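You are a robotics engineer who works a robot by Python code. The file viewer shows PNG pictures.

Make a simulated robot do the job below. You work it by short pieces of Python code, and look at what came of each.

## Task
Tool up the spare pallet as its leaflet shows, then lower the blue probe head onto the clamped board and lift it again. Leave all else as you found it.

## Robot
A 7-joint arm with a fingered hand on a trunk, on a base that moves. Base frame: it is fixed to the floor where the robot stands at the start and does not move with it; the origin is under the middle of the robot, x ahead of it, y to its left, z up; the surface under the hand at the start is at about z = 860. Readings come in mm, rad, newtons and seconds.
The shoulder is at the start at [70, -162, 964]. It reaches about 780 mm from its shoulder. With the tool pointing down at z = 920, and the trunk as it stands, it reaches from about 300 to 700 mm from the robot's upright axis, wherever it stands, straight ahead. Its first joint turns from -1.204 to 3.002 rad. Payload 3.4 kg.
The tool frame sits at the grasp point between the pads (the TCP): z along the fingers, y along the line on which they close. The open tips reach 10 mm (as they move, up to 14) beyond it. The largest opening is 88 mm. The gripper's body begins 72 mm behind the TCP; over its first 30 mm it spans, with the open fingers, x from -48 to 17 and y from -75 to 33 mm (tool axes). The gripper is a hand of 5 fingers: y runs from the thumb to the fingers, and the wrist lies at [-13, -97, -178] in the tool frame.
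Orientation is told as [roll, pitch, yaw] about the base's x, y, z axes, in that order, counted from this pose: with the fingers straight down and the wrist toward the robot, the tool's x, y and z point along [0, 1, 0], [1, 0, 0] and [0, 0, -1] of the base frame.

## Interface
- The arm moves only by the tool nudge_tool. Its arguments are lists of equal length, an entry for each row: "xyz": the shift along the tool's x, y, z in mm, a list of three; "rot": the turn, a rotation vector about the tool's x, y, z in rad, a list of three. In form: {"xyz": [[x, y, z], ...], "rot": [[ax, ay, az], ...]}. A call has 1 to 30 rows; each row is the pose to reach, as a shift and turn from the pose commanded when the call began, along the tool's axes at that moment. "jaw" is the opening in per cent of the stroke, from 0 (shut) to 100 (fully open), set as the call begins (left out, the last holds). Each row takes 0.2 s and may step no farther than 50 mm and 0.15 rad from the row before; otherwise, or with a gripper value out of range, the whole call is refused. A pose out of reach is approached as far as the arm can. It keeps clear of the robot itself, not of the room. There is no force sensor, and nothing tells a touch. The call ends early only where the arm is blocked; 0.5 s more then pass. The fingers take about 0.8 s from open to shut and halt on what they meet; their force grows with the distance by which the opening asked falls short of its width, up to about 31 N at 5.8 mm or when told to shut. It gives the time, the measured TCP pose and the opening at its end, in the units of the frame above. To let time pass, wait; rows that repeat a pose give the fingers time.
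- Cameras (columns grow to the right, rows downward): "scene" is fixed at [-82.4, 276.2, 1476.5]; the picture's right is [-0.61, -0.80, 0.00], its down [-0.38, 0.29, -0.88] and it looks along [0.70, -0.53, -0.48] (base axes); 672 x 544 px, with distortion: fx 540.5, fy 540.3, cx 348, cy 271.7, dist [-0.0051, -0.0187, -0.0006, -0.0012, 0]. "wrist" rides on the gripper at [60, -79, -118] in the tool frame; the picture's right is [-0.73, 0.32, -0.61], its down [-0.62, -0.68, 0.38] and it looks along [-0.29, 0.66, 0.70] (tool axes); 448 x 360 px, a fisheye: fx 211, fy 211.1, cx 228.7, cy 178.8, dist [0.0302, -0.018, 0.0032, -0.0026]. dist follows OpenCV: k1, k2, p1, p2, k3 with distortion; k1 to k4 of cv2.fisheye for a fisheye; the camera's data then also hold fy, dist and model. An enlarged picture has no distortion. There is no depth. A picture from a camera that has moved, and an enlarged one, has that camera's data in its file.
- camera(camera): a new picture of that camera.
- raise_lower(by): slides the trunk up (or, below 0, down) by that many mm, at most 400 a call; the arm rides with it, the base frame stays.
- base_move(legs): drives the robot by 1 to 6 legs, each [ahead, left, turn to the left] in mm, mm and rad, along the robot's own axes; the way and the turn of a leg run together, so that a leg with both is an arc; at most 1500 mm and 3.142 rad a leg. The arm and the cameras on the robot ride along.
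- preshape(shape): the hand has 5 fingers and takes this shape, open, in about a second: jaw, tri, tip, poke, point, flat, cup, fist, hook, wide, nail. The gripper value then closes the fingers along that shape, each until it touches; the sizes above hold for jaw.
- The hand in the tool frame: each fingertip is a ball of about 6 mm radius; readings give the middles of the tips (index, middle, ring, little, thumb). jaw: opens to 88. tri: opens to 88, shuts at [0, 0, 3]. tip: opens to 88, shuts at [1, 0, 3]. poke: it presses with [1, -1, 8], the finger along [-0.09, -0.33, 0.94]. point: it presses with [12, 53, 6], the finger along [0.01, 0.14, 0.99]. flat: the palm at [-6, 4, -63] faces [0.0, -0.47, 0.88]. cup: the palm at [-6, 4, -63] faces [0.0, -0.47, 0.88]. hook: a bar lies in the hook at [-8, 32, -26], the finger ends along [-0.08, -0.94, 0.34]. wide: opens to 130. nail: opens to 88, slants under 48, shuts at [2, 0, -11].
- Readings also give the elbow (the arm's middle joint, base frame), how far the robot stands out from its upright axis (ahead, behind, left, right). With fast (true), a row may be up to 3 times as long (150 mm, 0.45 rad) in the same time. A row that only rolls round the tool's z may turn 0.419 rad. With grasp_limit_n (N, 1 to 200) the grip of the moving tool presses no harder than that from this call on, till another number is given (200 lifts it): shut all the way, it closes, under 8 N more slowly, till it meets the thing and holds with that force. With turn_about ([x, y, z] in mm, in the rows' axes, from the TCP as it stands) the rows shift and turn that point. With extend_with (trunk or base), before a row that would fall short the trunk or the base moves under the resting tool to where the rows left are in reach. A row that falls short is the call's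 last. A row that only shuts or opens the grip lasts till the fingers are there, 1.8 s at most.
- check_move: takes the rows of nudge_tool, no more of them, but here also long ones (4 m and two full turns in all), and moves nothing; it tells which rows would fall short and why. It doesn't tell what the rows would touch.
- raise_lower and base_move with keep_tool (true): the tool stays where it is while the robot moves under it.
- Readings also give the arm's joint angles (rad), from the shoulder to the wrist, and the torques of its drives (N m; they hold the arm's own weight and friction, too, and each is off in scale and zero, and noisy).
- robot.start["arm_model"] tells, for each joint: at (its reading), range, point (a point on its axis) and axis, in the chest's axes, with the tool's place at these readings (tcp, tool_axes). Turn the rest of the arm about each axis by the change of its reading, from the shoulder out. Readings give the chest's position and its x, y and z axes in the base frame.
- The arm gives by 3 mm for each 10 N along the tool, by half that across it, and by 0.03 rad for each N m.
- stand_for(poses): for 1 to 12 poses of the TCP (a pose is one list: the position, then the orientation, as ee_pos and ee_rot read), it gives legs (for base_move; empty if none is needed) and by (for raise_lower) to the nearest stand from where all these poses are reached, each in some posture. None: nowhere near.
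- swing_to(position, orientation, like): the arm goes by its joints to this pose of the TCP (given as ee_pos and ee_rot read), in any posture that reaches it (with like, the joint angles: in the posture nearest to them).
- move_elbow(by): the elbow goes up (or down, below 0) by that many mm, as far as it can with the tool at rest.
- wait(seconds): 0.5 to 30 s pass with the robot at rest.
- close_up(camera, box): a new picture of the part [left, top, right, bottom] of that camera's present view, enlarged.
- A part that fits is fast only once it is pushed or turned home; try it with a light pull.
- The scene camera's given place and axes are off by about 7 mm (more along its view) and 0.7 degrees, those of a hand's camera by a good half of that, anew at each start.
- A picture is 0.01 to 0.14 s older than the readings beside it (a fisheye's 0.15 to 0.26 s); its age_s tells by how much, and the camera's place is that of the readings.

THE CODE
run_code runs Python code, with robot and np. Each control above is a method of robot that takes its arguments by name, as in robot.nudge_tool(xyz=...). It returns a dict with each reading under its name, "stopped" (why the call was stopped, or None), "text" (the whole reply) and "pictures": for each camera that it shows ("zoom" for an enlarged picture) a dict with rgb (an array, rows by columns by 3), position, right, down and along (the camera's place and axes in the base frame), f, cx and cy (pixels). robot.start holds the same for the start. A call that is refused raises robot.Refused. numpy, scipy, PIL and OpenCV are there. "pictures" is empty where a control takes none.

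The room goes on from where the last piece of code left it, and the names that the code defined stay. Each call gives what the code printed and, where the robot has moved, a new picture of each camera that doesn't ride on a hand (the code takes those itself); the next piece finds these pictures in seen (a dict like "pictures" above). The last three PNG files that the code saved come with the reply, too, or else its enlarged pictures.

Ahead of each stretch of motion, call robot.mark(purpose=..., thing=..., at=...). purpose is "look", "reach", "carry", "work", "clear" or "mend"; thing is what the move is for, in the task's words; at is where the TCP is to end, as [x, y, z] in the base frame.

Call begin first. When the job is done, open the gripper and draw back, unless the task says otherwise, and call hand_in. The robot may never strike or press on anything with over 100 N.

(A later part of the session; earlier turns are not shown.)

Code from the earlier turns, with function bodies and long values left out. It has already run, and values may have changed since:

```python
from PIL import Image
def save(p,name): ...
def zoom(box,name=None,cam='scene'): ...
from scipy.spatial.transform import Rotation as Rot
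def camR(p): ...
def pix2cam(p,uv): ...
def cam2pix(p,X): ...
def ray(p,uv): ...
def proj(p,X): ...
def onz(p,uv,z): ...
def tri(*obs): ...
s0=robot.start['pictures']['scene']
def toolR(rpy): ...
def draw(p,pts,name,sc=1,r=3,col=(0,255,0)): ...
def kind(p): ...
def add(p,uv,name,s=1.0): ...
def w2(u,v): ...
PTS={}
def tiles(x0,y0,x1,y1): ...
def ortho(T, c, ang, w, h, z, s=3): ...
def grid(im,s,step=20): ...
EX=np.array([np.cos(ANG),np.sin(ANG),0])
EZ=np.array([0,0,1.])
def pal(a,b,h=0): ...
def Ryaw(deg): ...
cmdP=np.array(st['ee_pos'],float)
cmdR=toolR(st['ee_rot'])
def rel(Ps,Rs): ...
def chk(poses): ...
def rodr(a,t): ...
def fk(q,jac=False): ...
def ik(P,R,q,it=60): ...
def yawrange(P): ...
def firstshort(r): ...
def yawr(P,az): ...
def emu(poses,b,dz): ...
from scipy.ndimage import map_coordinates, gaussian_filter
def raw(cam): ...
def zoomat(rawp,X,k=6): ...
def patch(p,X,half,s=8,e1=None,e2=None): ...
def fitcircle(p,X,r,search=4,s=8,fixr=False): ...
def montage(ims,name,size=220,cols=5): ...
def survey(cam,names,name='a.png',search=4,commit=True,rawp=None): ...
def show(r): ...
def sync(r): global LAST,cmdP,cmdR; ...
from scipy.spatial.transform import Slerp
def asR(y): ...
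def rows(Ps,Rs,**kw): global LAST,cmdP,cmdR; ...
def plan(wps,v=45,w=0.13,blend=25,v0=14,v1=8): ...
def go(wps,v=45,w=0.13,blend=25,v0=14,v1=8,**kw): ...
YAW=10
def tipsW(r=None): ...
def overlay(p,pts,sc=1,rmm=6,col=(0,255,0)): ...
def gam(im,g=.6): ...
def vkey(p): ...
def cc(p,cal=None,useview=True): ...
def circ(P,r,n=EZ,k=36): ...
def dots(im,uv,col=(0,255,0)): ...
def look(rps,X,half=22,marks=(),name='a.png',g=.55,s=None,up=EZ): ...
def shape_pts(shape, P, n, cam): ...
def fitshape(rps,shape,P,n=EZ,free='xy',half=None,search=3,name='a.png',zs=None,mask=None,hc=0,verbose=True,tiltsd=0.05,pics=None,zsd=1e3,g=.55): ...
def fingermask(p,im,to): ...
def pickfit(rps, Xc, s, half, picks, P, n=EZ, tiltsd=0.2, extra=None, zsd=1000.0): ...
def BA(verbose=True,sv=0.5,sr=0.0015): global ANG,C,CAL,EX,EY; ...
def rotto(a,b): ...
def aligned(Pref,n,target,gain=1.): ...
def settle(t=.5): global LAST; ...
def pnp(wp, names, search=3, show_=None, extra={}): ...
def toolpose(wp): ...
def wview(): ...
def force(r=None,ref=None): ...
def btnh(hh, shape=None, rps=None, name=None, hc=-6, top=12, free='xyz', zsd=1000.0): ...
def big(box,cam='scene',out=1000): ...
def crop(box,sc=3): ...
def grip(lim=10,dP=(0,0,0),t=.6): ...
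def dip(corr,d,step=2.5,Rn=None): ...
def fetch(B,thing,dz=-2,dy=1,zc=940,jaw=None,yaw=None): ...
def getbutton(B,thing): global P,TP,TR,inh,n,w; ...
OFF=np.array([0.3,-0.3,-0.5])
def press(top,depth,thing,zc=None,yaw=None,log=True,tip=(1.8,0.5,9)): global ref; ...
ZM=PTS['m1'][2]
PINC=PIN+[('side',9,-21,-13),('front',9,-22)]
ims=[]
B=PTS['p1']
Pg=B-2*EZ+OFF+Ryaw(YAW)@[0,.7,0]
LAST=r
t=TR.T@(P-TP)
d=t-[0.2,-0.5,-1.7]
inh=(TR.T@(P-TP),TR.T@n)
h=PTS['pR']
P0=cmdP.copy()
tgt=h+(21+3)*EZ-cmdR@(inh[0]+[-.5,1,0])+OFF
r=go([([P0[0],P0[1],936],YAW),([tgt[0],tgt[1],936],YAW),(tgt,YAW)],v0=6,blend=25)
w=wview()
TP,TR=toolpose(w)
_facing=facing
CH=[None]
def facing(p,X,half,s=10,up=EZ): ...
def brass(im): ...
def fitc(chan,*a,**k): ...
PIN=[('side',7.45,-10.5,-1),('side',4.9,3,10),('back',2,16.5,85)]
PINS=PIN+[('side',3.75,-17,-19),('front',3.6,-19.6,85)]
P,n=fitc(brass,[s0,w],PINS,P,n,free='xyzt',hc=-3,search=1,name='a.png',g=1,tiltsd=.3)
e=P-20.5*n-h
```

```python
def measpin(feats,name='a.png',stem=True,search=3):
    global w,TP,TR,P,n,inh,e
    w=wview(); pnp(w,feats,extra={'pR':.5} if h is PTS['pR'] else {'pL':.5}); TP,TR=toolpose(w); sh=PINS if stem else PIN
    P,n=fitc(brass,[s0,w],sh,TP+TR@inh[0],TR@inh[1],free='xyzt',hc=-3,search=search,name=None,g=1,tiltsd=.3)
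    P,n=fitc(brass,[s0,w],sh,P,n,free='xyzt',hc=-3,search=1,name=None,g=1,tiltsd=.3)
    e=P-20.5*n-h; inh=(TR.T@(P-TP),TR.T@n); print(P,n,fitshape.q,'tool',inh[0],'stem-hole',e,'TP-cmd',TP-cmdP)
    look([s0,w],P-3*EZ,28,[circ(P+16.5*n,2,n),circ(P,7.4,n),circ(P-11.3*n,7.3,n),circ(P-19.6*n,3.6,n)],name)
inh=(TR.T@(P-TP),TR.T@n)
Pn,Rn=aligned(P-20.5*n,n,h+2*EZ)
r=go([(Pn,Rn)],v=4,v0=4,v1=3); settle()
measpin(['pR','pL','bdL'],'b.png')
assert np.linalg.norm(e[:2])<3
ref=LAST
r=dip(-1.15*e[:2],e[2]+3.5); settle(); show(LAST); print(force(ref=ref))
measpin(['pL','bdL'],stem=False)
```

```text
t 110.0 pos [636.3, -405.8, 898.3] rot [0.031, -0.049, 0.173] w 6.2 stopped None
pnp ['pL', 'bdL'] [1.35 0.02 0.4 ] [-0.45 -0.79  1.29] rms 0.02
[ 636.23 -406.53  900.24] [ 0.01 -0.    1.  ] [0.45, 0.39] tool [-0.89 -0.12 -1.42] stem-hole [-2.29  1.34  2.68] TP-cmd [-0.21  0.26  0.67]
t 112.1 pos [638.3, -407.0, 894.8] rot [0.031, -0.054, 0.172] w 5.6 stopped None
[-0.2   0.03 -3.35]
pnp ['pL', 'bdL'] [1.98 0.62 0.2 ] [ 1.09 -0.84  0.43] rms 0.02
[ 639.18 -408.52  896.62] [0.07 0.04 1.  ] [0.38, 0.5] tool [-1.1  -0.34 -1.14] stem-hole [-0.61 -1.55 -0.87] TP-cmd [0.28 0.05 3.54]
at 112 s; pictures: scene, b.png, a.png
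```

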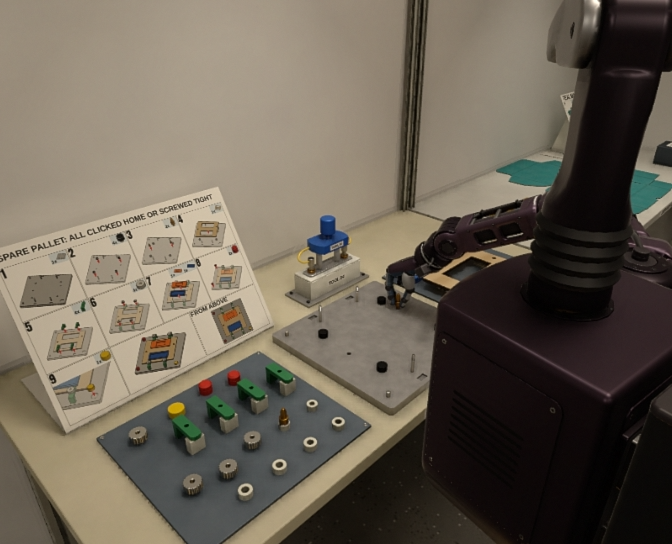

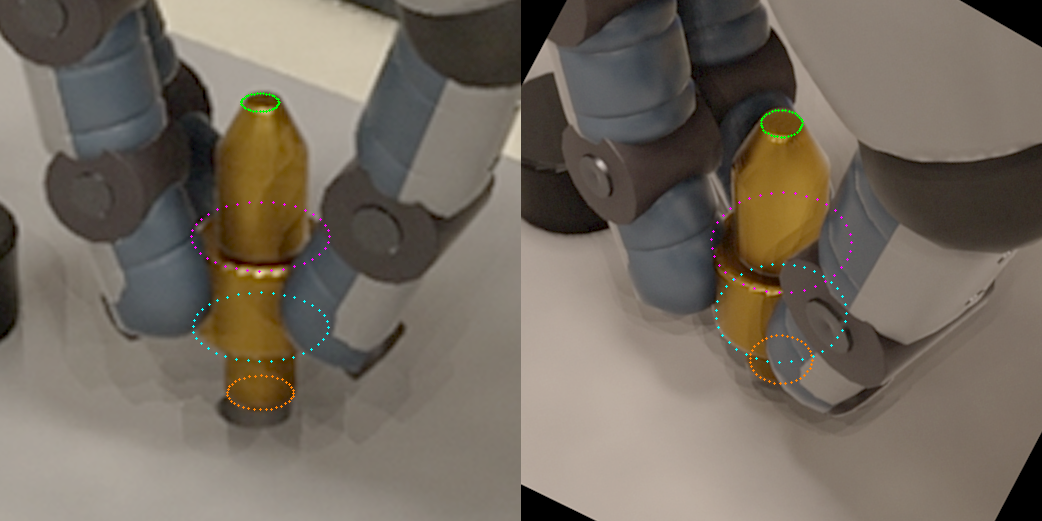

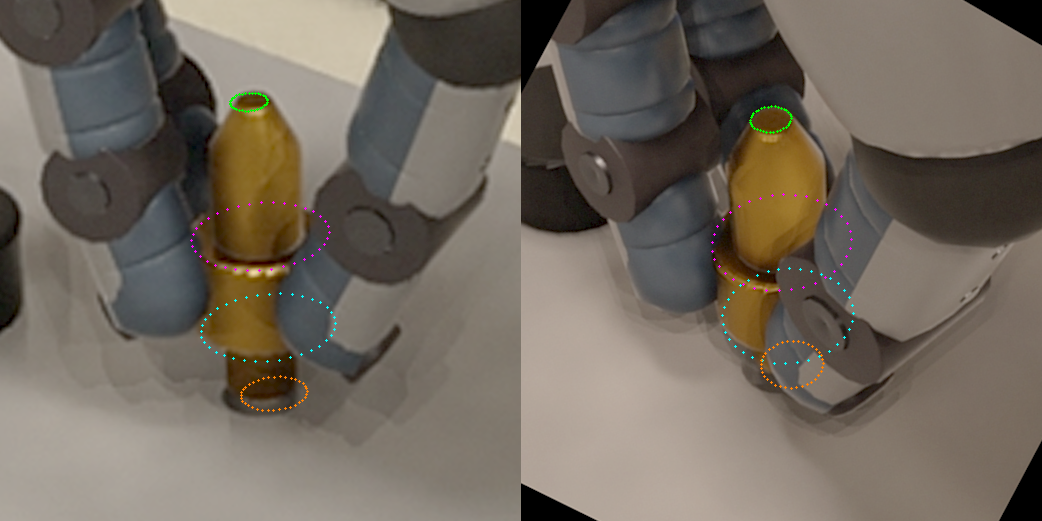

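```python
P1=cmdP.copy(); s_=np.array([-1.2,1.55,0])
r=rows([P1+2.6*EZ,P1+2.6*EZ+s_*.5,P1+2.2*EZ+s_,P1+0.7*EZ+s_,P1-1.3*EZ+s_],[cmdR]*5); settle(); show(LAST); print(force(ref=ref))
inh=(np.array([-1,.2,-1.]),TR.T@EZ)
measpin(['pL','bdL'],stem=False)
```

```text
t 113.9 pos [637.6, -405.3, 892.9] rot [0.033, -0.05, 0.174] w 6.9 stopped None
[ 0.2   0.1  -3.64]
pnp ['pL', 'bdL'] [ 0.99  0.02 -0.9 ] [ 0.16 -0.4   0.54] rms 0.02
[ 639.11 -408.89  894.94] [-0.08  0.05  1.  ] [0.28, 0.68] tool [-2.85  1.03 -1.75] stem-hole [ 2.42 -2.08 -2.53] TP-cmd [-0.22 -0.35  2.53]
at 114 s; pictures: scene, a.png
```

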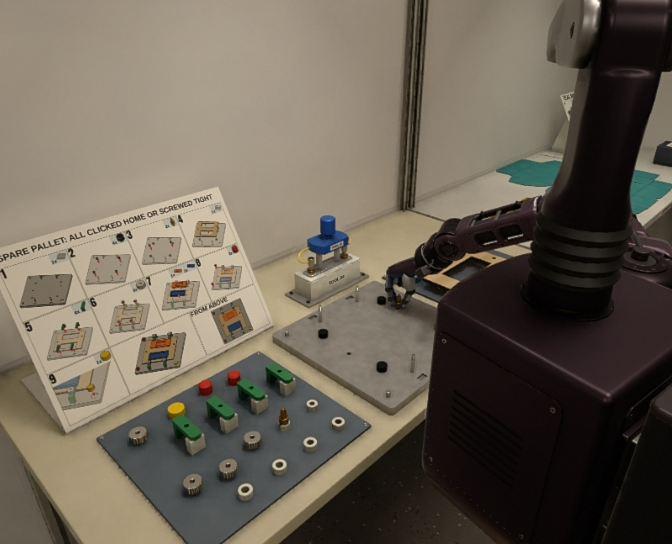

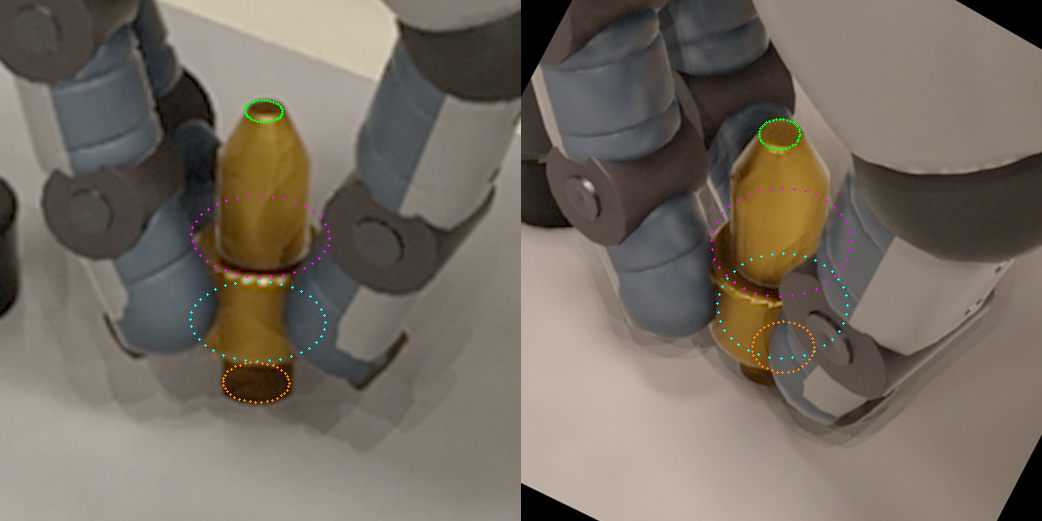

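```python
look([s0,w],h+4*EZ,12,[circ(h,4.2)],'a.png',g=.55);
look([s0,w],h+4*EZ,12,[],'b.png',g=.55);
P2,n2=fitc(brass,[s0,w],PIN+[('side',3.75,-16.5,-17.5)],P,n,free='xyzt',hc=-3,search=1,name='c.png',g=1,tiltsd=.3); print(P2-h,n2)
```

```text
[ 0.34 -0.92 18.04] [-0.07  0.04  1.  ]
at 114 s; pictures: a.png, b.png, c.png
```

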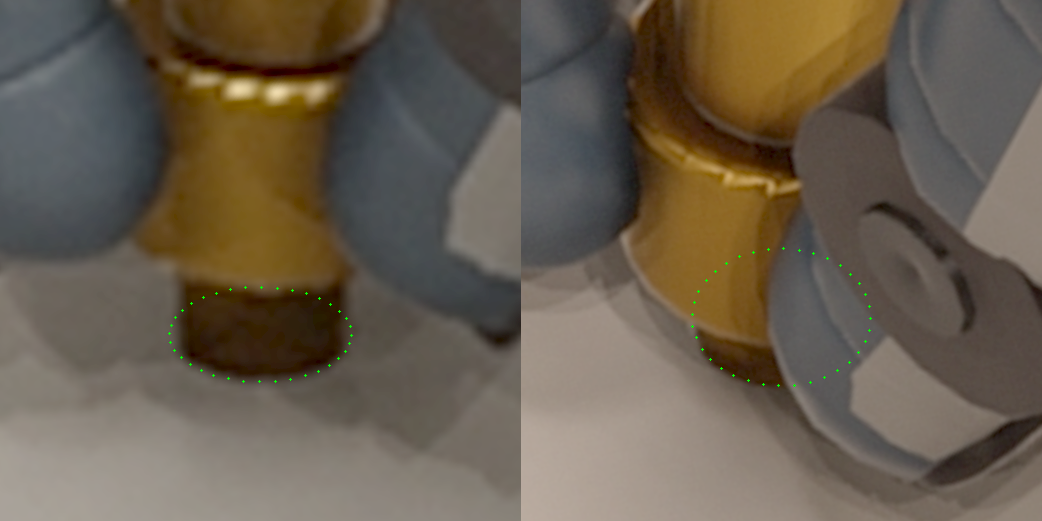

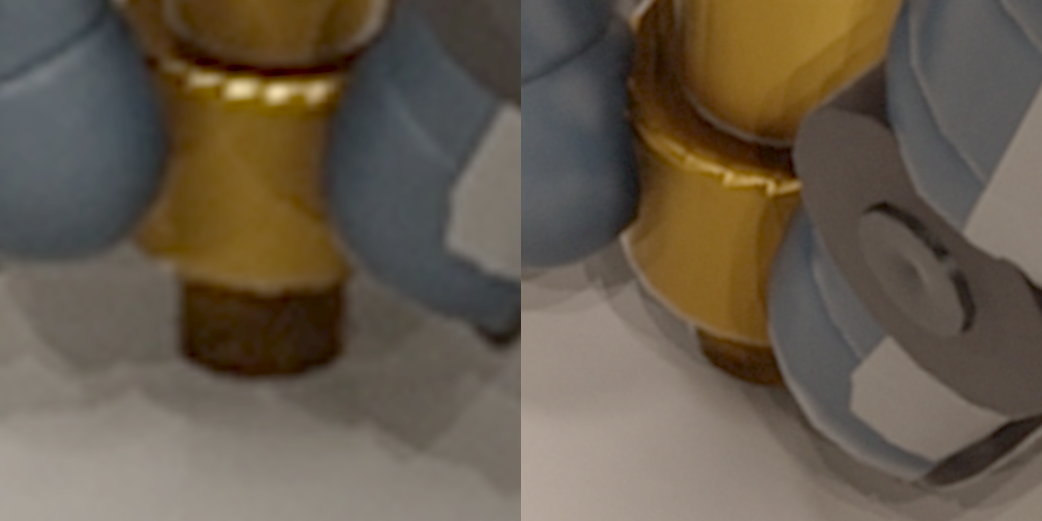

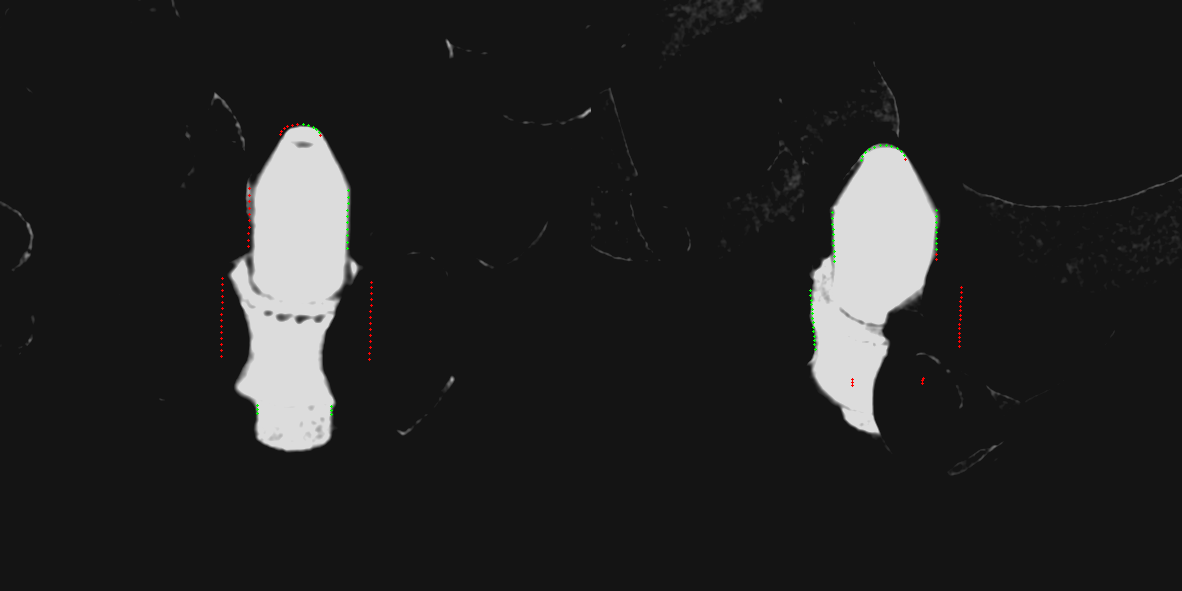

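```python
r=dip([0.3,-0.1],6,2); settle(); show(LAST); print(force(ref=ref))
inh=(np.array([-1.5,.5,-1.5]),TR.T@EZ)
measpin(['pL','bdL'],stem=False)
```

```text
t 115.5 pos [637.8, -405.1, 889.9] rot [0.033, -0.053, 0.175] w 7.6 stopped None
[ 0.25  0.02 -7.23]
pnp ['pL', 'bdL'] [ 1.43 -0.93 -1.08] [-1.49 -0.55  0.17] rms 0.02
[ 636.67 -406.52  893.54] [0.12 0.02 0.99] [0.3, 0.57] tool [-0.72 -1.51 -2.98] stem-hole [-4.14  0.93 -3.87] TP-cmd [-0.03  0.5   5.97]
at 116 s; pictures: scene, a.png
```

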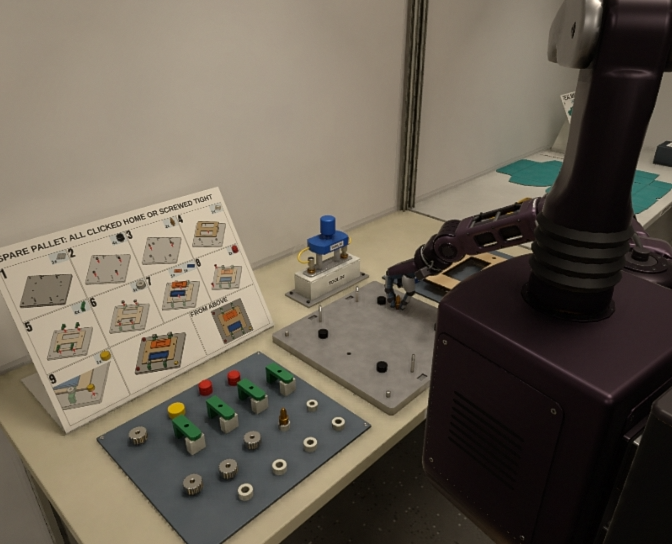

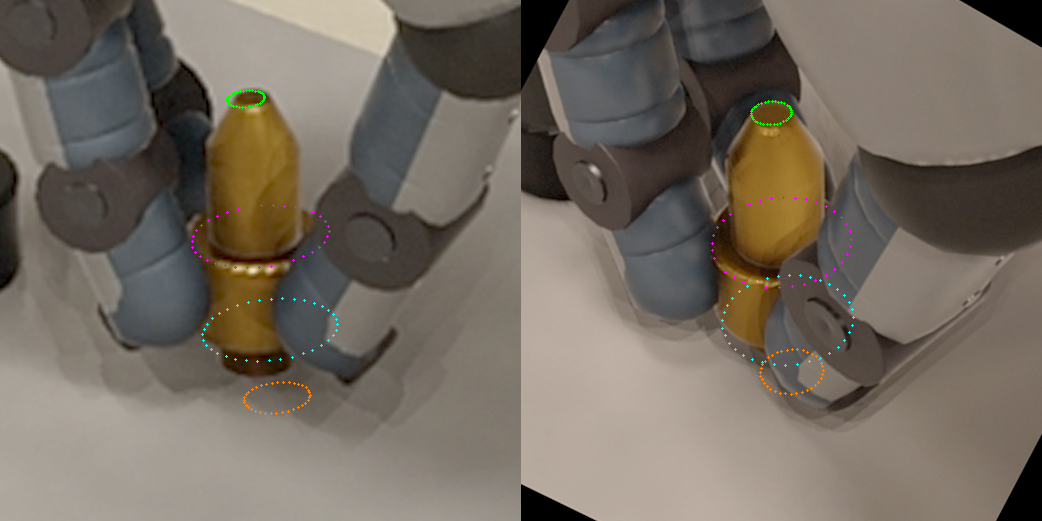

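```python
PINT=[('side',4.9,3,10),('back',2,16.5,85)]
def pinh(hh,top,name='a.png',rp=None):
    rp=s0 if rp is None else rp
    P,n=fitc(brass,[rp],PINT,hh+top*EZ,EZ,free='xy',hc=0,half=26,search=3,name=None,g=1)
    o=cc(rp)['position'];d=P-o; t=((hh-o)[:2]@d[:2])/(d[:2]@d[:2]); Q=o+t*d
    if name: look([s0,w],hh+12*EZ,24,[circ(Q+16.5*EZ,2),circ(hh,7.4)],name)
    return round(float(Q[2]-hh[2]),2), np.round((Q-hh)[:2],2), fitshape.q
print(pinh(h,16,None))
robot.mark(purpose='work',thing='first brass locating pin',at=(h+9*EZ).tolist())
P1=cmdP.copy()
r=rows([P1,P1-3*EZ,P1-6*EZ,P1-9*EZ],[cmdR]*4,grasp_limit_n=16); settle(); show(LAST); print(force(ref=ref),LAST['fingertips'],np.array(LAST['ee_pos'])-cmdP)
w=wview(); pnp(w,['pL','bdL']); print(pinh(h,13))
```

```text
(15.59, array([0.35, 0.37]), [0.78])
t 117.0 pos [637.3, -405.3, 886.3] rot [0.035, -0.056, 0.171] w 5.9 stopped None
[  2.38   1.8  -15.67] [[8.1, 3.8, 2.9], [-7.7, 8.3, 1.7], [-20.7, -3.3, -54.6], [-30.9, -4.7, -59.2], [0.2, -11.2, 1.9]] [-0.9   0.64 10.6 ]
pnp ['pL', 'bdL'] [ 0.35 -0.41  1.02] [-1.08 -0.47 -0.41] rms 0.01
(12.23, array([0.64, 0.67]), [0.75])
at 117 s; pictures: scene, a.png
```

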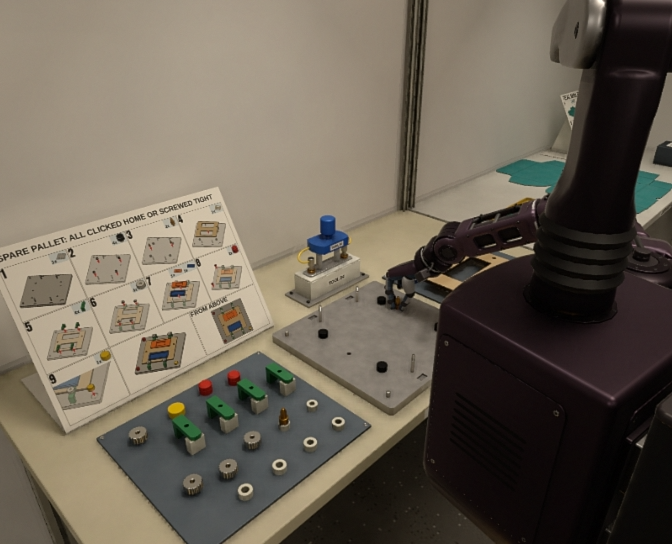

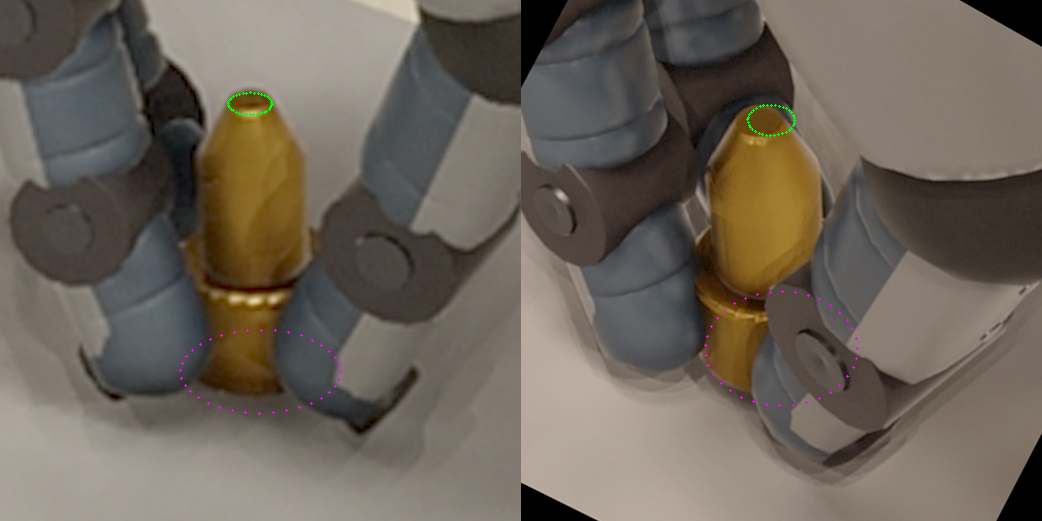

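```python
Pn=np.array([cmdP[0]-0.5,cmdP[1]+0.3,886.0])
r=rows([Pn-4*EZ,Pn],[cmdR]*2)
Rn=Ryaw(YAW); Pg=h+(12.2+1.3)*EZ+OFF+Rn@[0,1,0]
r=rows([Pn+1*EZ,Pn+2*EZ,(Pn+Pg)/2+EZ,Pg],[cmdR,cmdR,Slerp([0,1],Rot.from_matrix([cmdR,Rn]))(.5).as_matrix(),Rn],jaw=24); settle(); show(LAST)
w=wview(); pnp(w,['pL','bdL']); TP,TR=toolpose(w); print(pinh(h,12,'b.png'),TR.T@(h+12*EZ-TP))
```

```text
t 119.4 pos [637.8, -407.1, 890.4] rot [0.004, 0.0, 0.175] w 21.6 stopped None
pnp ['pL', 'bdL'] [1.76 0.4  1.12] [ 0.41 -0.94  0.39] rms 0.02
(12.47, array([0.47, 0.5 ]), [0.69]) [-0.52 -0.7   2.58]
at 119 s; pictures: scene, b.png
```

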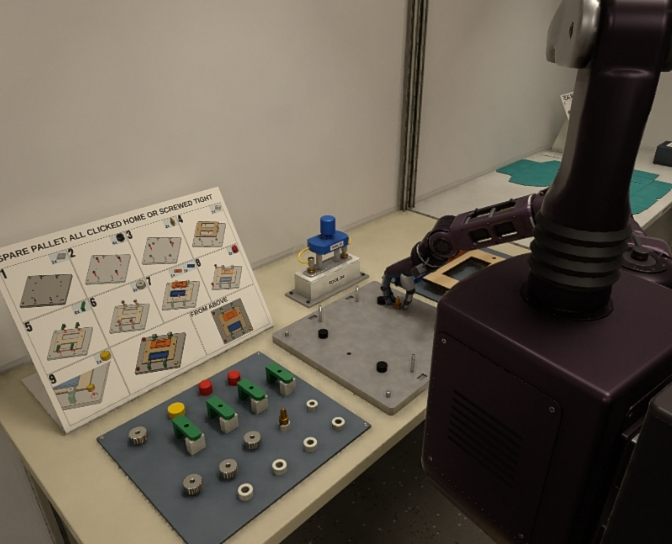

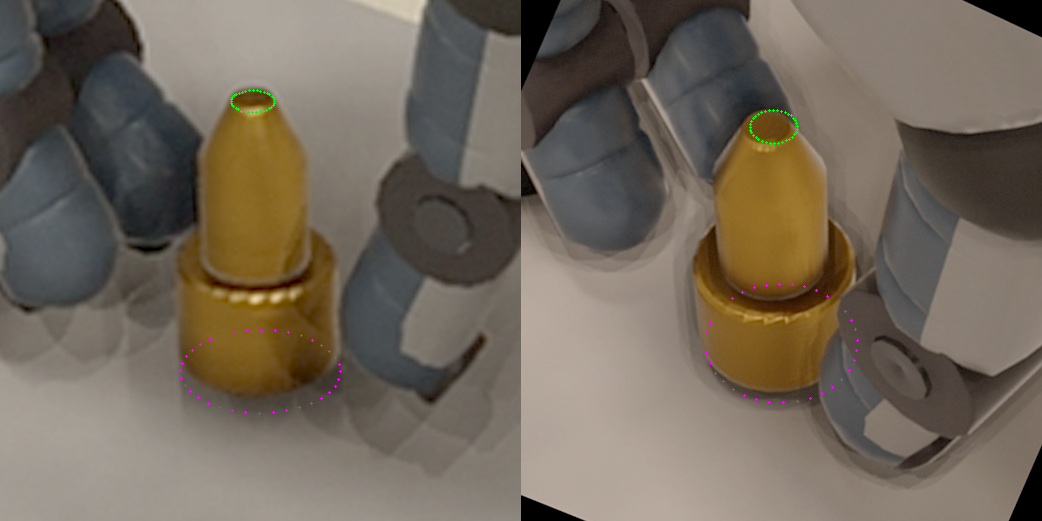

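```python
grip(16,TR@[-.5,-.2,0.3],.5); ref=LAST; P1=cmdP.copy()
r=rows([P1-z*EZ for z in(3,7,11,14,16)],[cmdR]*5); settle(); show(LAST); print(force(ref=ref),LAST['fingertips'],np.array(LAST['ee_pos'])-cmdP)
w=wview(); pnp(w,['pL','bdL']); print(pinh(h,11.5))
```

```text
grip 5.8 [[7.2, 7.5, 3.9], [-7.8, 5.9, 1.8], [-21.0, -5.8, -51.2], [-30.5, -6.0, -56.1], [-0.1, -12.1, 1.4]]
t 123.0 pos [637.7, -408.4, 886.2] rot [-0.001, -0.016, 0.17] w 4.3 stopped None
[ -1.9    3.44 -18.21] [[7.7, 6.9, 4.3], [-9.1, 2.7, 1.1], [-20.5, -4.0, -55.7], [-31.4, -3.8, -60.1], [-0.1, -12.1, 1.4]] [-1.86  0.03 12.44]
pnp ['pL', 'bdL'] [ 0.77 -0.32 -0.44] [-0.88 -0.37  1.24] rms 0.02
(11.27, array([0.29, 0.31]), [0.62])
at 123 s; pictures: scene, a.png
```

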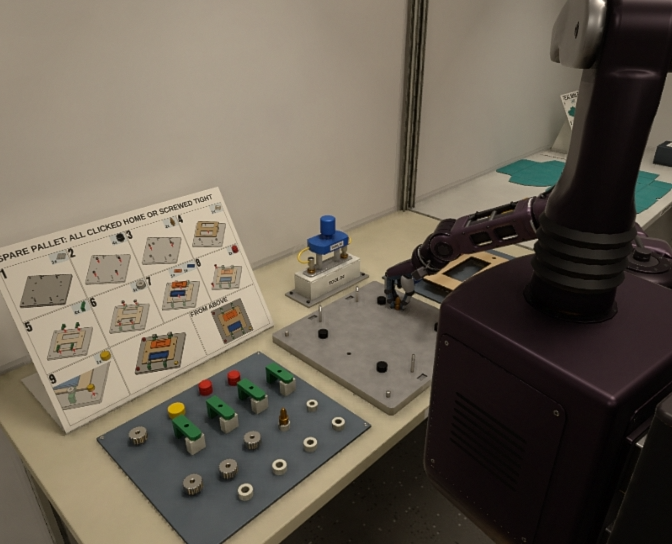

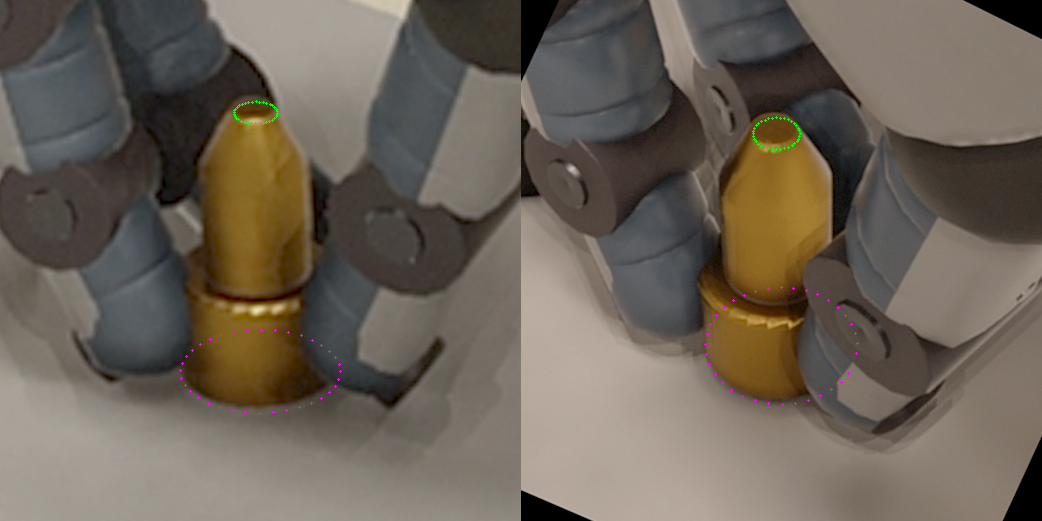

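```python
robot.mark(purpose='clear',thing='first brass locating pin',at=(h+50*EZ).tolist())
Pn=np.array([cmdP[0]-1,cmdP[1],886.5])
r=rows([Pn-6*EZ,Pn],[cmdR]*2); r=rows([Pn+0.5*EZ],[cmdR],jaw=27)
B=PTS['p2']; fetch(B,'second brass locating pin',dz=-0.5,dy=.5,zc=940,jaw=30)
w=wview(); pnp(w,['c1','c2','c3','c4','pL']); TP,TR=toolpose(w)
PINC=[('side',7.45,-10.5,-1),('side',5,3,10),('back',2,16.5,70),('side',9,-21,-13),('front',9,-22)]
P,n=fitshape([s0,w],PINC,B,free='xyz',hc=-3,mask=fingermask,search=2.5,name='b.png',g=.6,zsd=.3)
t=TR.T@(P-TP); print(P-B,fitshape.q,'tool',t,LAST['fingertips'])
print('pin 1',pinh(PTS['pR'],11.3,None))
look([s0],PTS['pR']+12*EZ,20,[circ(PTS['pR'],7.4)],'a.png');
```

```text
t 128.3 pos [489.3, -35.1, 887.4] rot [-0.001, 0.0, 0.175] w 27.7 stopped None
pnp ['c3', 'c4'] [-0.56 -0.36  0.1 ] [-0.17  0.25 -0.07] rms 0.04
[ 0.33 -0.06 -0.22] [0.68, 0.64] tool [-1.46  1.48 -0.37] [[8.1, 19.5, 2.8], [-8.3, 19.4, 3.0], [-21.5, -6.3, -46.6], [-29.8, -6.6, -51.6], [-0.1, -20.1, 2.0]]
pin 1 (11.02, array([0.53, 0.55]), [0.69])
at 129 s; pictures: scene, b.png, a.png
```

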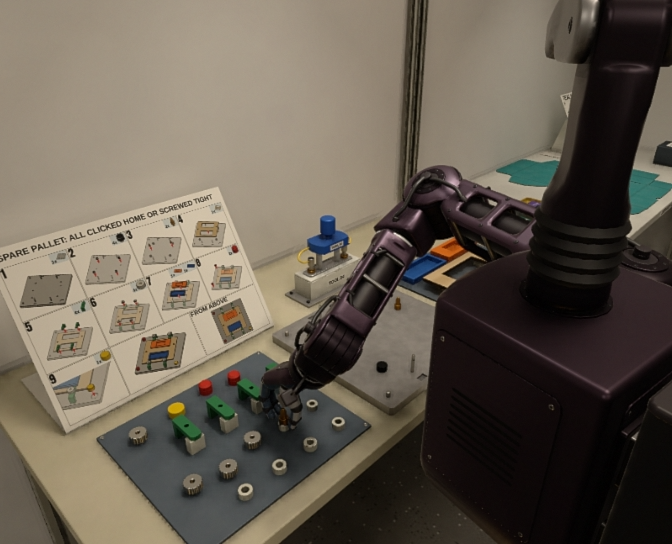

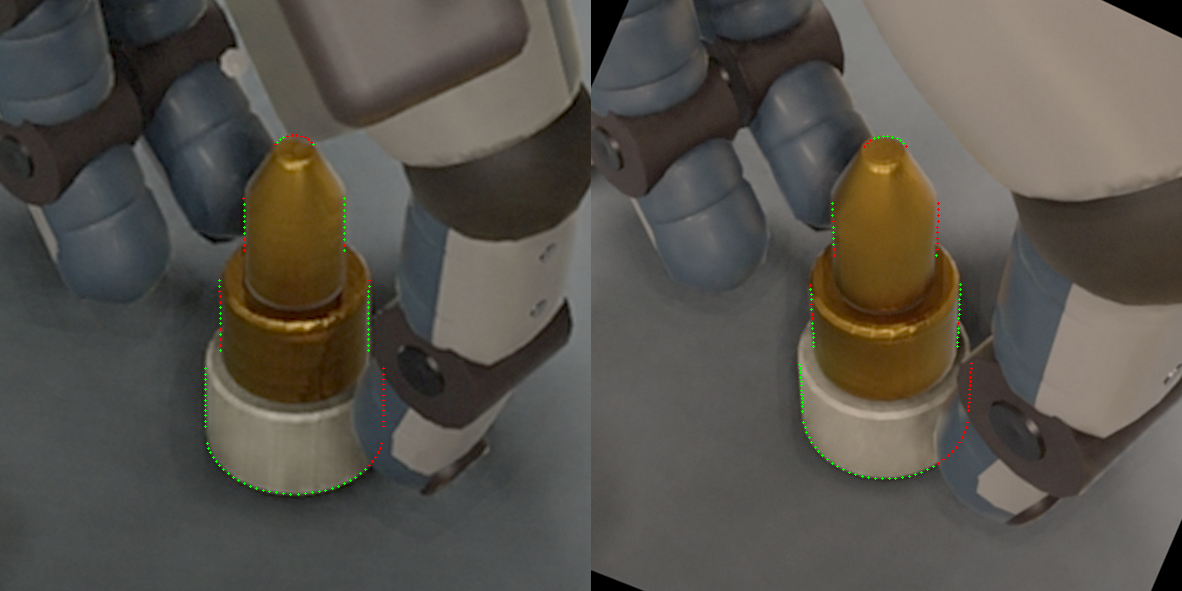

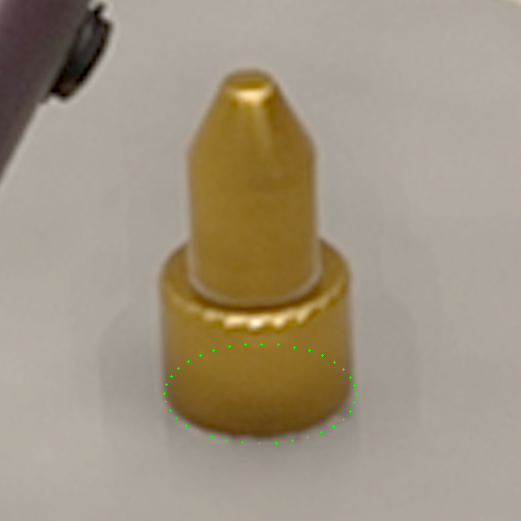

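```python
d=t-[0.3,-0.8,-0.2]; grip(10,TR@d)
inh=(np.array([-.5,0,-.2]),np.array([0,0,-1.]))
h=PTS['pL']; robot.mark(purpose='carry',thing='second brass locating pin',at=(h+10*EZ).tolist())
P0=cmdP.copy(); tgt=h+(21+3)*EZ-cmdR@(inh[0])+OFF
r=go([([P0[0],P0[1],936],YAW),([tgt[0],tgt[1],936],YAW),(tgt,YAW)],v0=6,blend=25); settle(); print(LAST['fingertips'])
measpin(['pL','c1','c2','tag','bdL'])
```

```text
grip 8.4 [[7.7, 8.0, 4.4], [-7.8, 6.6, 2.8], [-21.5, -6.3, -46.6], [-30.0, -6.8, -52.9], [0.1, -14.2, 2.6]]
t 132.3 pos [572.6, -227.4, 901.2] rot [-0.001, 0.0, 0.175] w 6.7 stopped None
[[7.7, 8.0, 4.4], [-7.8, 6.6, 2.8], [-21.1, -4.6, -55.3], [-31.3, -4.7, -58.8], [-0.3, -13.4, 1.2]]
pnp ['pL', 'c1', 'c2'] [0.33 0.35 0.53] [ 0.06 -0.64  1.09] rms 0.02
[ 571.8  -227.05  900.67] [-0.    0.03  1.  ] [0.45, 0.45] tool [ 0.17 -0.87  1.06] stem-hole [-0.86  0.27  3.12] TP-cmd [-0.26  0.67  1.38]
at 133 s; pictures: scene, a.png
```

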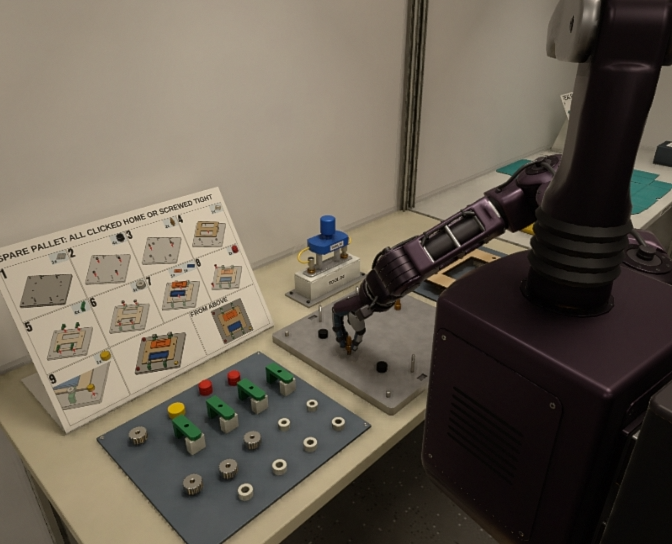

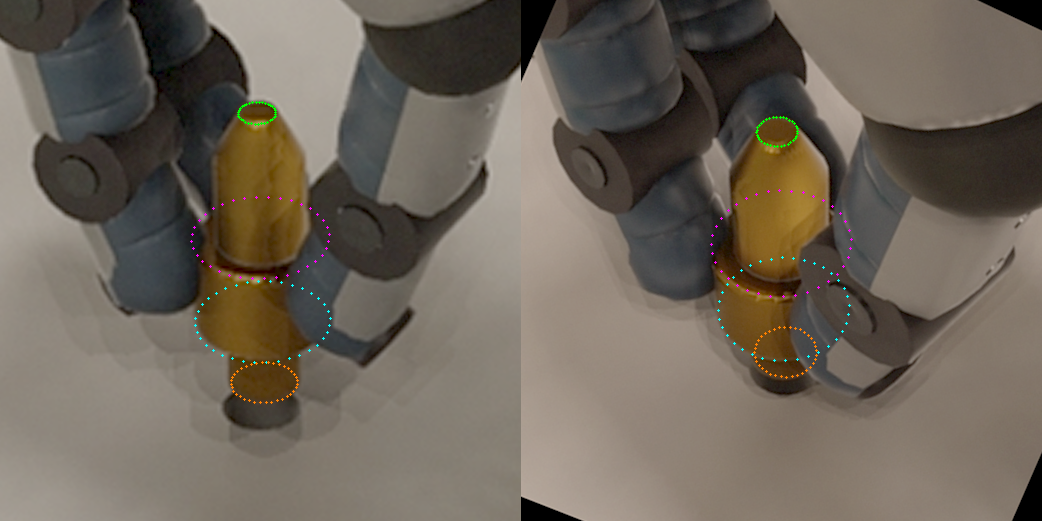

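```python
ref=LAST
r=dip([0.6,-0.05],e[2]+4.5); settle(); show(LAST); print(force(ref=ref),np.array(LAST['ee_pos'])-cmdP)
w=wview(); pnp(w,['c1','c2']); TP,TR=toolpose(w); print(TP-cmdP); print(pinh(h,18,None))
look([s0,w],h+10*EZ,24,[circ(h,4.2)],'a.png');
```

```text
t 134.8 pos [571.6, -227.4, 894.4] rot [-0.001, -0.002, 0.173] w 5.8 stopped None
[-1.83  0.56 -3.74] [-1.95  0.38  1.67]
pnp ['c1', 'c2'] [ 0.52 -0.75 -0.  ] [-0.3  -0.31 -0.74] rms 0.02
[-0.31  0.08  2.88]
(17.52, array([0.91, 1.18]), [0.69])
at 135 s; pictures: scene, a.png
```

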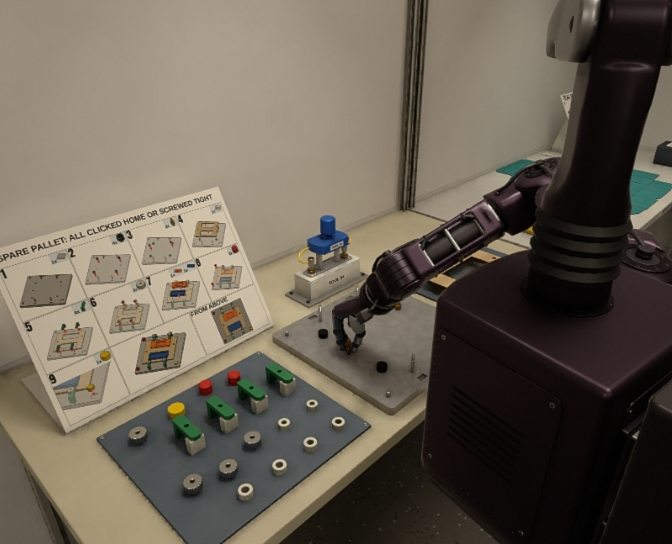

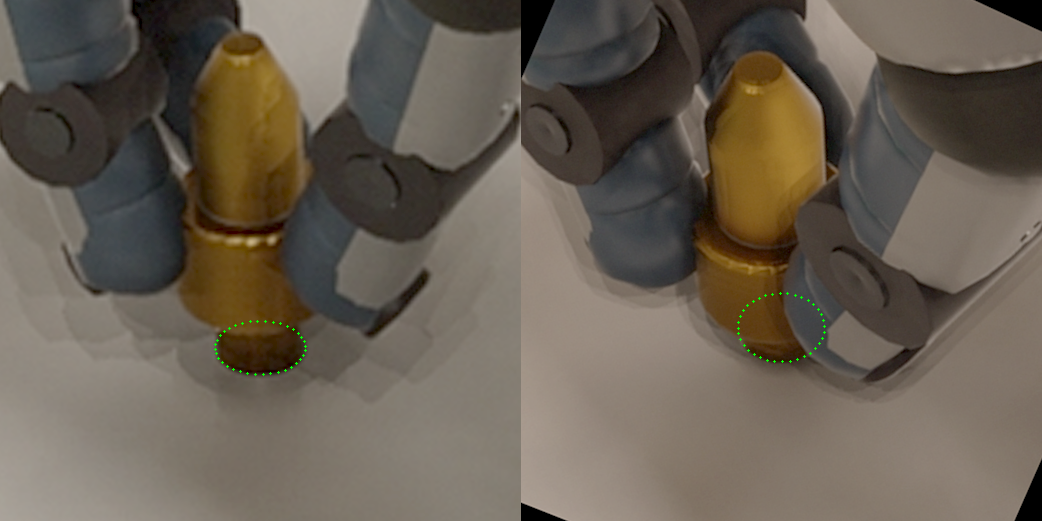

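```python
robot.mark(purpose='work',thing='second brass locating pin',at=(h+10*EZ).tolist())
P1=cmdP+[-0.3,-0.9,0]
r=rows([P1-z*EZ for z in(0.5,3,6,9,12,15,17)],[cmdR]*7,grasp_limit_n=16); settle(); show(LAST); print(force(ref=ref),LAST['fingertips'],np.array(LAST['ee_pos'])-cmdP)
w=wview(); pnp(w,['c1','c2']); print(pinh(h,11.5))
```

```text
t 137.0 pos [572.3, -227.6, 886.4] rot [-0.002, -0.013, 0.175] w 5.4 stopped None
[ -2.02   1.12 -19.  ] [[9.6, 5.5, 3.9], [-9.3, 6.8, 2.7], [-21.1, -4.6, -55.3], [-31.3, -4.7, -58.8], [-1.8, -11.1, 0.6]] [-0.95  1.08 10.67]
pnp ['c1', 'c2'] [-0.06 -0.34 -0.02] [-0.22  0.05  0.11] rms 0.02
(11.1, array([0.78, 1.01]), [0.69])
at 137 s; pictures: scene, a.png
```

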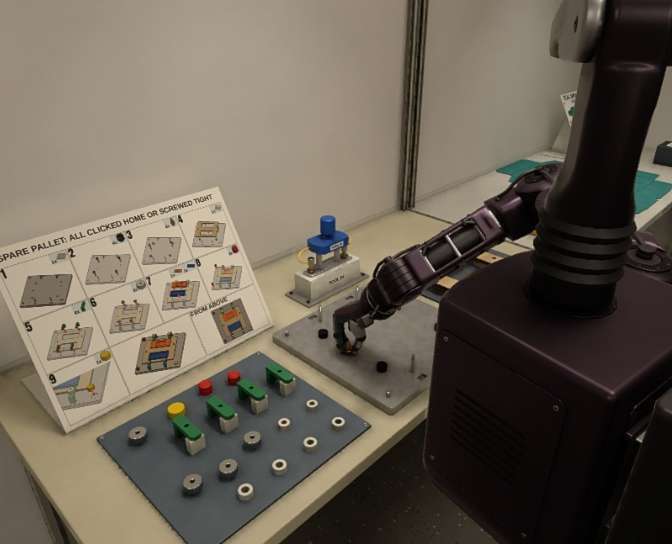

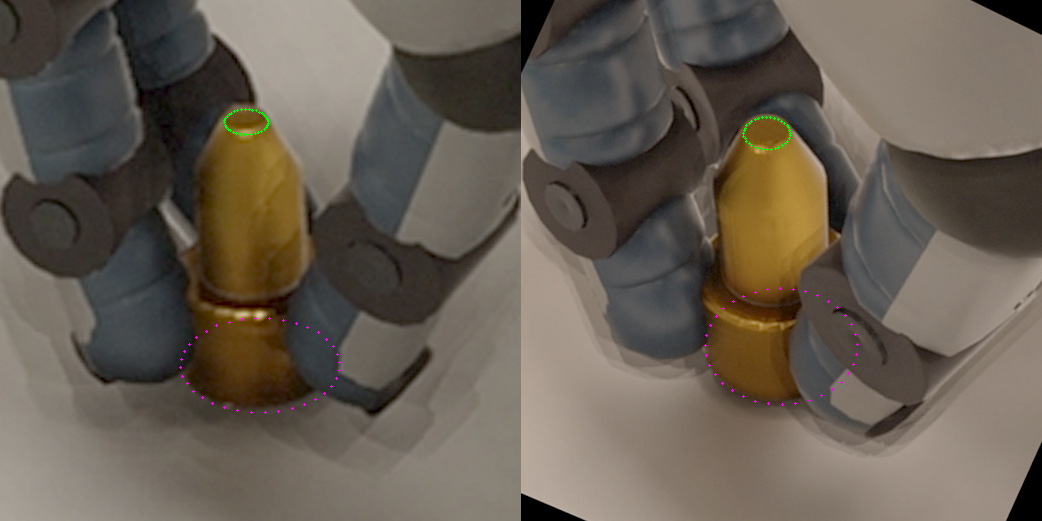

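```python
robot.mark(purpose='clear',thing='second brass locating pin',at=(h+50*EZ).tolist())
Pn=np.array([cmdP[0]-0.5,cmdP[1]+0.5,886.5])
r=rows([Pn-5*EZ,Pn],[cmdR]*2); r=rows([Pn+0.5*EZ],[cmdR],jaw=27)
Pc=h+(27.8+9)*EZ-Ryaw(YAW)@[1.8,0,0]+OFF
r=go([(Pc+14*EZ,YAW)]); r=robot.preshape(shape='poke'); LAST=r
robot.mark(purpose='work',thing='second brass locating pin',at=Pc.tolist())
r=go([(Pc+2*EZ,YAW)],v=8,v0=8,v1=4); settle(); print(LAST['fingertips'])
w=wview(); pnp(w,['c1','c2','tag','bdL']); TP,TR=toolpose(w); tipc=TP+TR@LAST['fingertips'][0]; print(tipc-h, pinh(h,11.1,None))
def ball(X,rp,r=5.5):
    d=X-cc(rp)['position']; return circ(X,r,d/np.linalg.norm(d))
look([s0,w],h+26*EZ,24,[ball(tipc,s0),ball(tipc,w),circ(h,7.4)],'a.png');
```

```text
t 140.2 pos [572.4, -228.8, 928.3] rot [-0.001, 0.0, 0.175] w 23.5 stopped None
t 142.6 pos [573.5, -229.6, 916.1] rot [-0.001, 0.002, 0.175] w 0.0 stopped None
[[2.2, -0.2, 3.3], [-7.9, -2.8, -39.2], [-20.3, -6.0, -46.3], [-31.6, -8.0, -51.1], [5.8, -2.1, -34.2]]
pnp ['c1', 'c2'] [ 0.01 -0.5  -0.35] [-0.77  0.16 -0.11] rms 0.01
[-1.22  0.13 36.86] (11.17, array([0.56, 0.73]), [0.75])
at 143 s; pictures: scene, a.png
```

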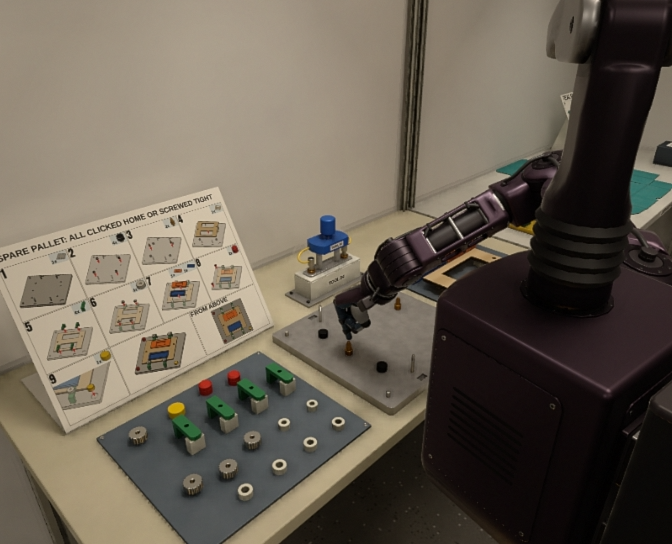

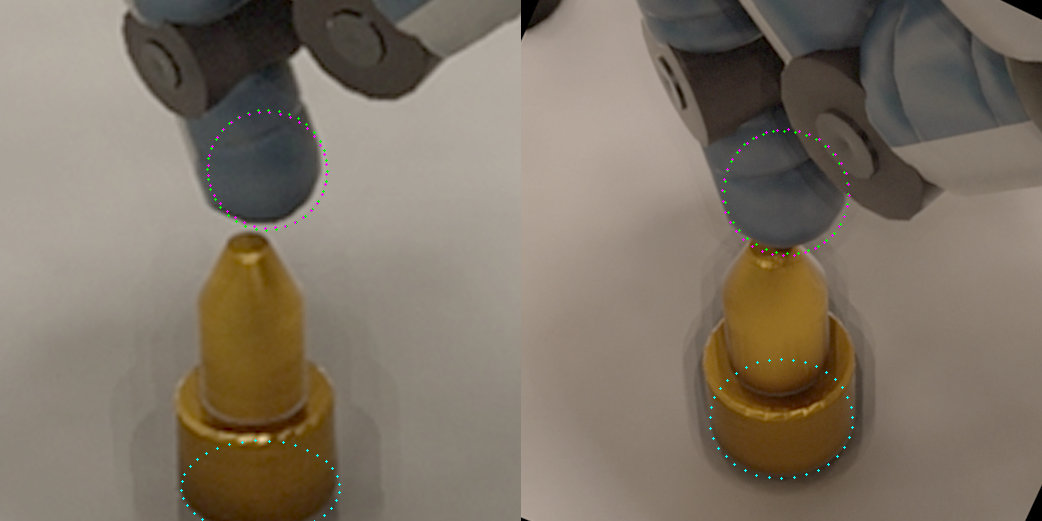

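```python
ref=LAST; P1=cmdP+[1.3,0.5,0]
r=rows([P1-z*EZ for z in(1,3.5,6.5,10,13.5,17)],[cmdR]*6); settle(); show(LAST); print(force(ref=ref),LAST['fingertips'][0],np.array(LAST['ee_pos'])-cmdP)
w=wview(); pnp(w,['c1','c2'])
look([s0,w],h+18*EZ,24,[circ(h,7.4),circ(h+27.8*EZ,2)],'a.png');
```

```text
t 145.1 pos [577.2, -228.6, 910.4] rot [-0.002, -0.012, 0.173] w 0.0 stopped None
[ -4.71   1.09 -19.17] [1.5, -2.9, 1.7] [ 2.55  0.89 12.05]
pnp ['c1', 'c2'] [-0.24 -0.25  0.12] [-0.08  0.12  0.47] rms 0.04
at 145 s; pictures: scene, a.png
```

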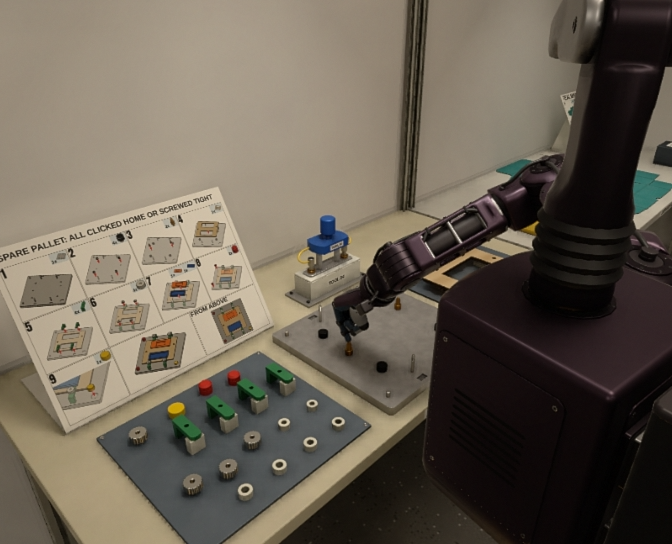

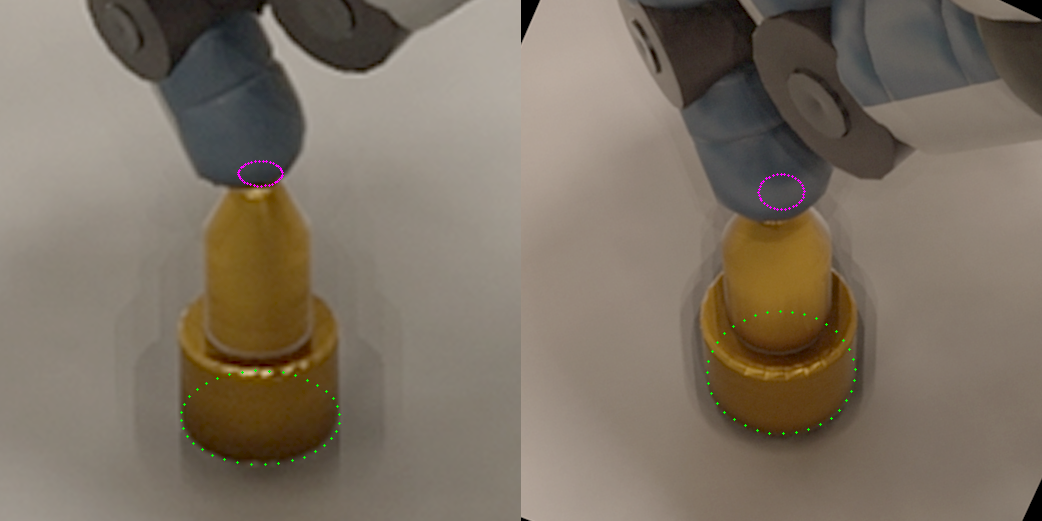

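```python
r=rows([P1-22*EZ,P1-22*EZ],[cmdR]*2); print(force(ref=ref))
h=PTS['pR']; Pc=h+(27.8+9)*EZ-Ryaw(YAW)@[1.8,-1.3,0]+OFF+[.3,.3,0]
robot.mark(purpose='work',thing='first brass locating pin',at=Pc.tolist())
r=go([([P1[0],P1[1],932],YAW),([Pc[0],Pc[1],932],YAW),(Pc+2*EZ,YAW)],blend=12); settle(); print(LAST['fingertips'][0])
w=wview(); pnp(w,['bdL','tag']); TP,TR=toolpose(w); tipc=TP+TR@LAST['fingertips'][0]; print(tipc-h, pinh(h,11.1,None),pinh(PTS['pL'],11,None))
look([s0,w],h+26*EZ,24,[ball(tipc,s0),ball(tipc,w),circ(h,7.4)],'a.png');
```

```text
[ -4.51   2.51 -28.05]
t 147.7 pos [639.7, -409.1, 916.5] rot [-0.001, 0.003, 0.173] w 0.0 stopped None
[2.3, 0.8, 3.0]
pnp ['bdL'] [ 1.48 -0.25  0.75] [-1.04 -1.01  1.14] rms 0.03
[ 1.27  2.08 37.41] (11.12, array([0.4 , 0.42]), [0.69]) (11.05, array([0.01, 0.02]), [0.62])
at 148 s; pictures: scene, a.png
```

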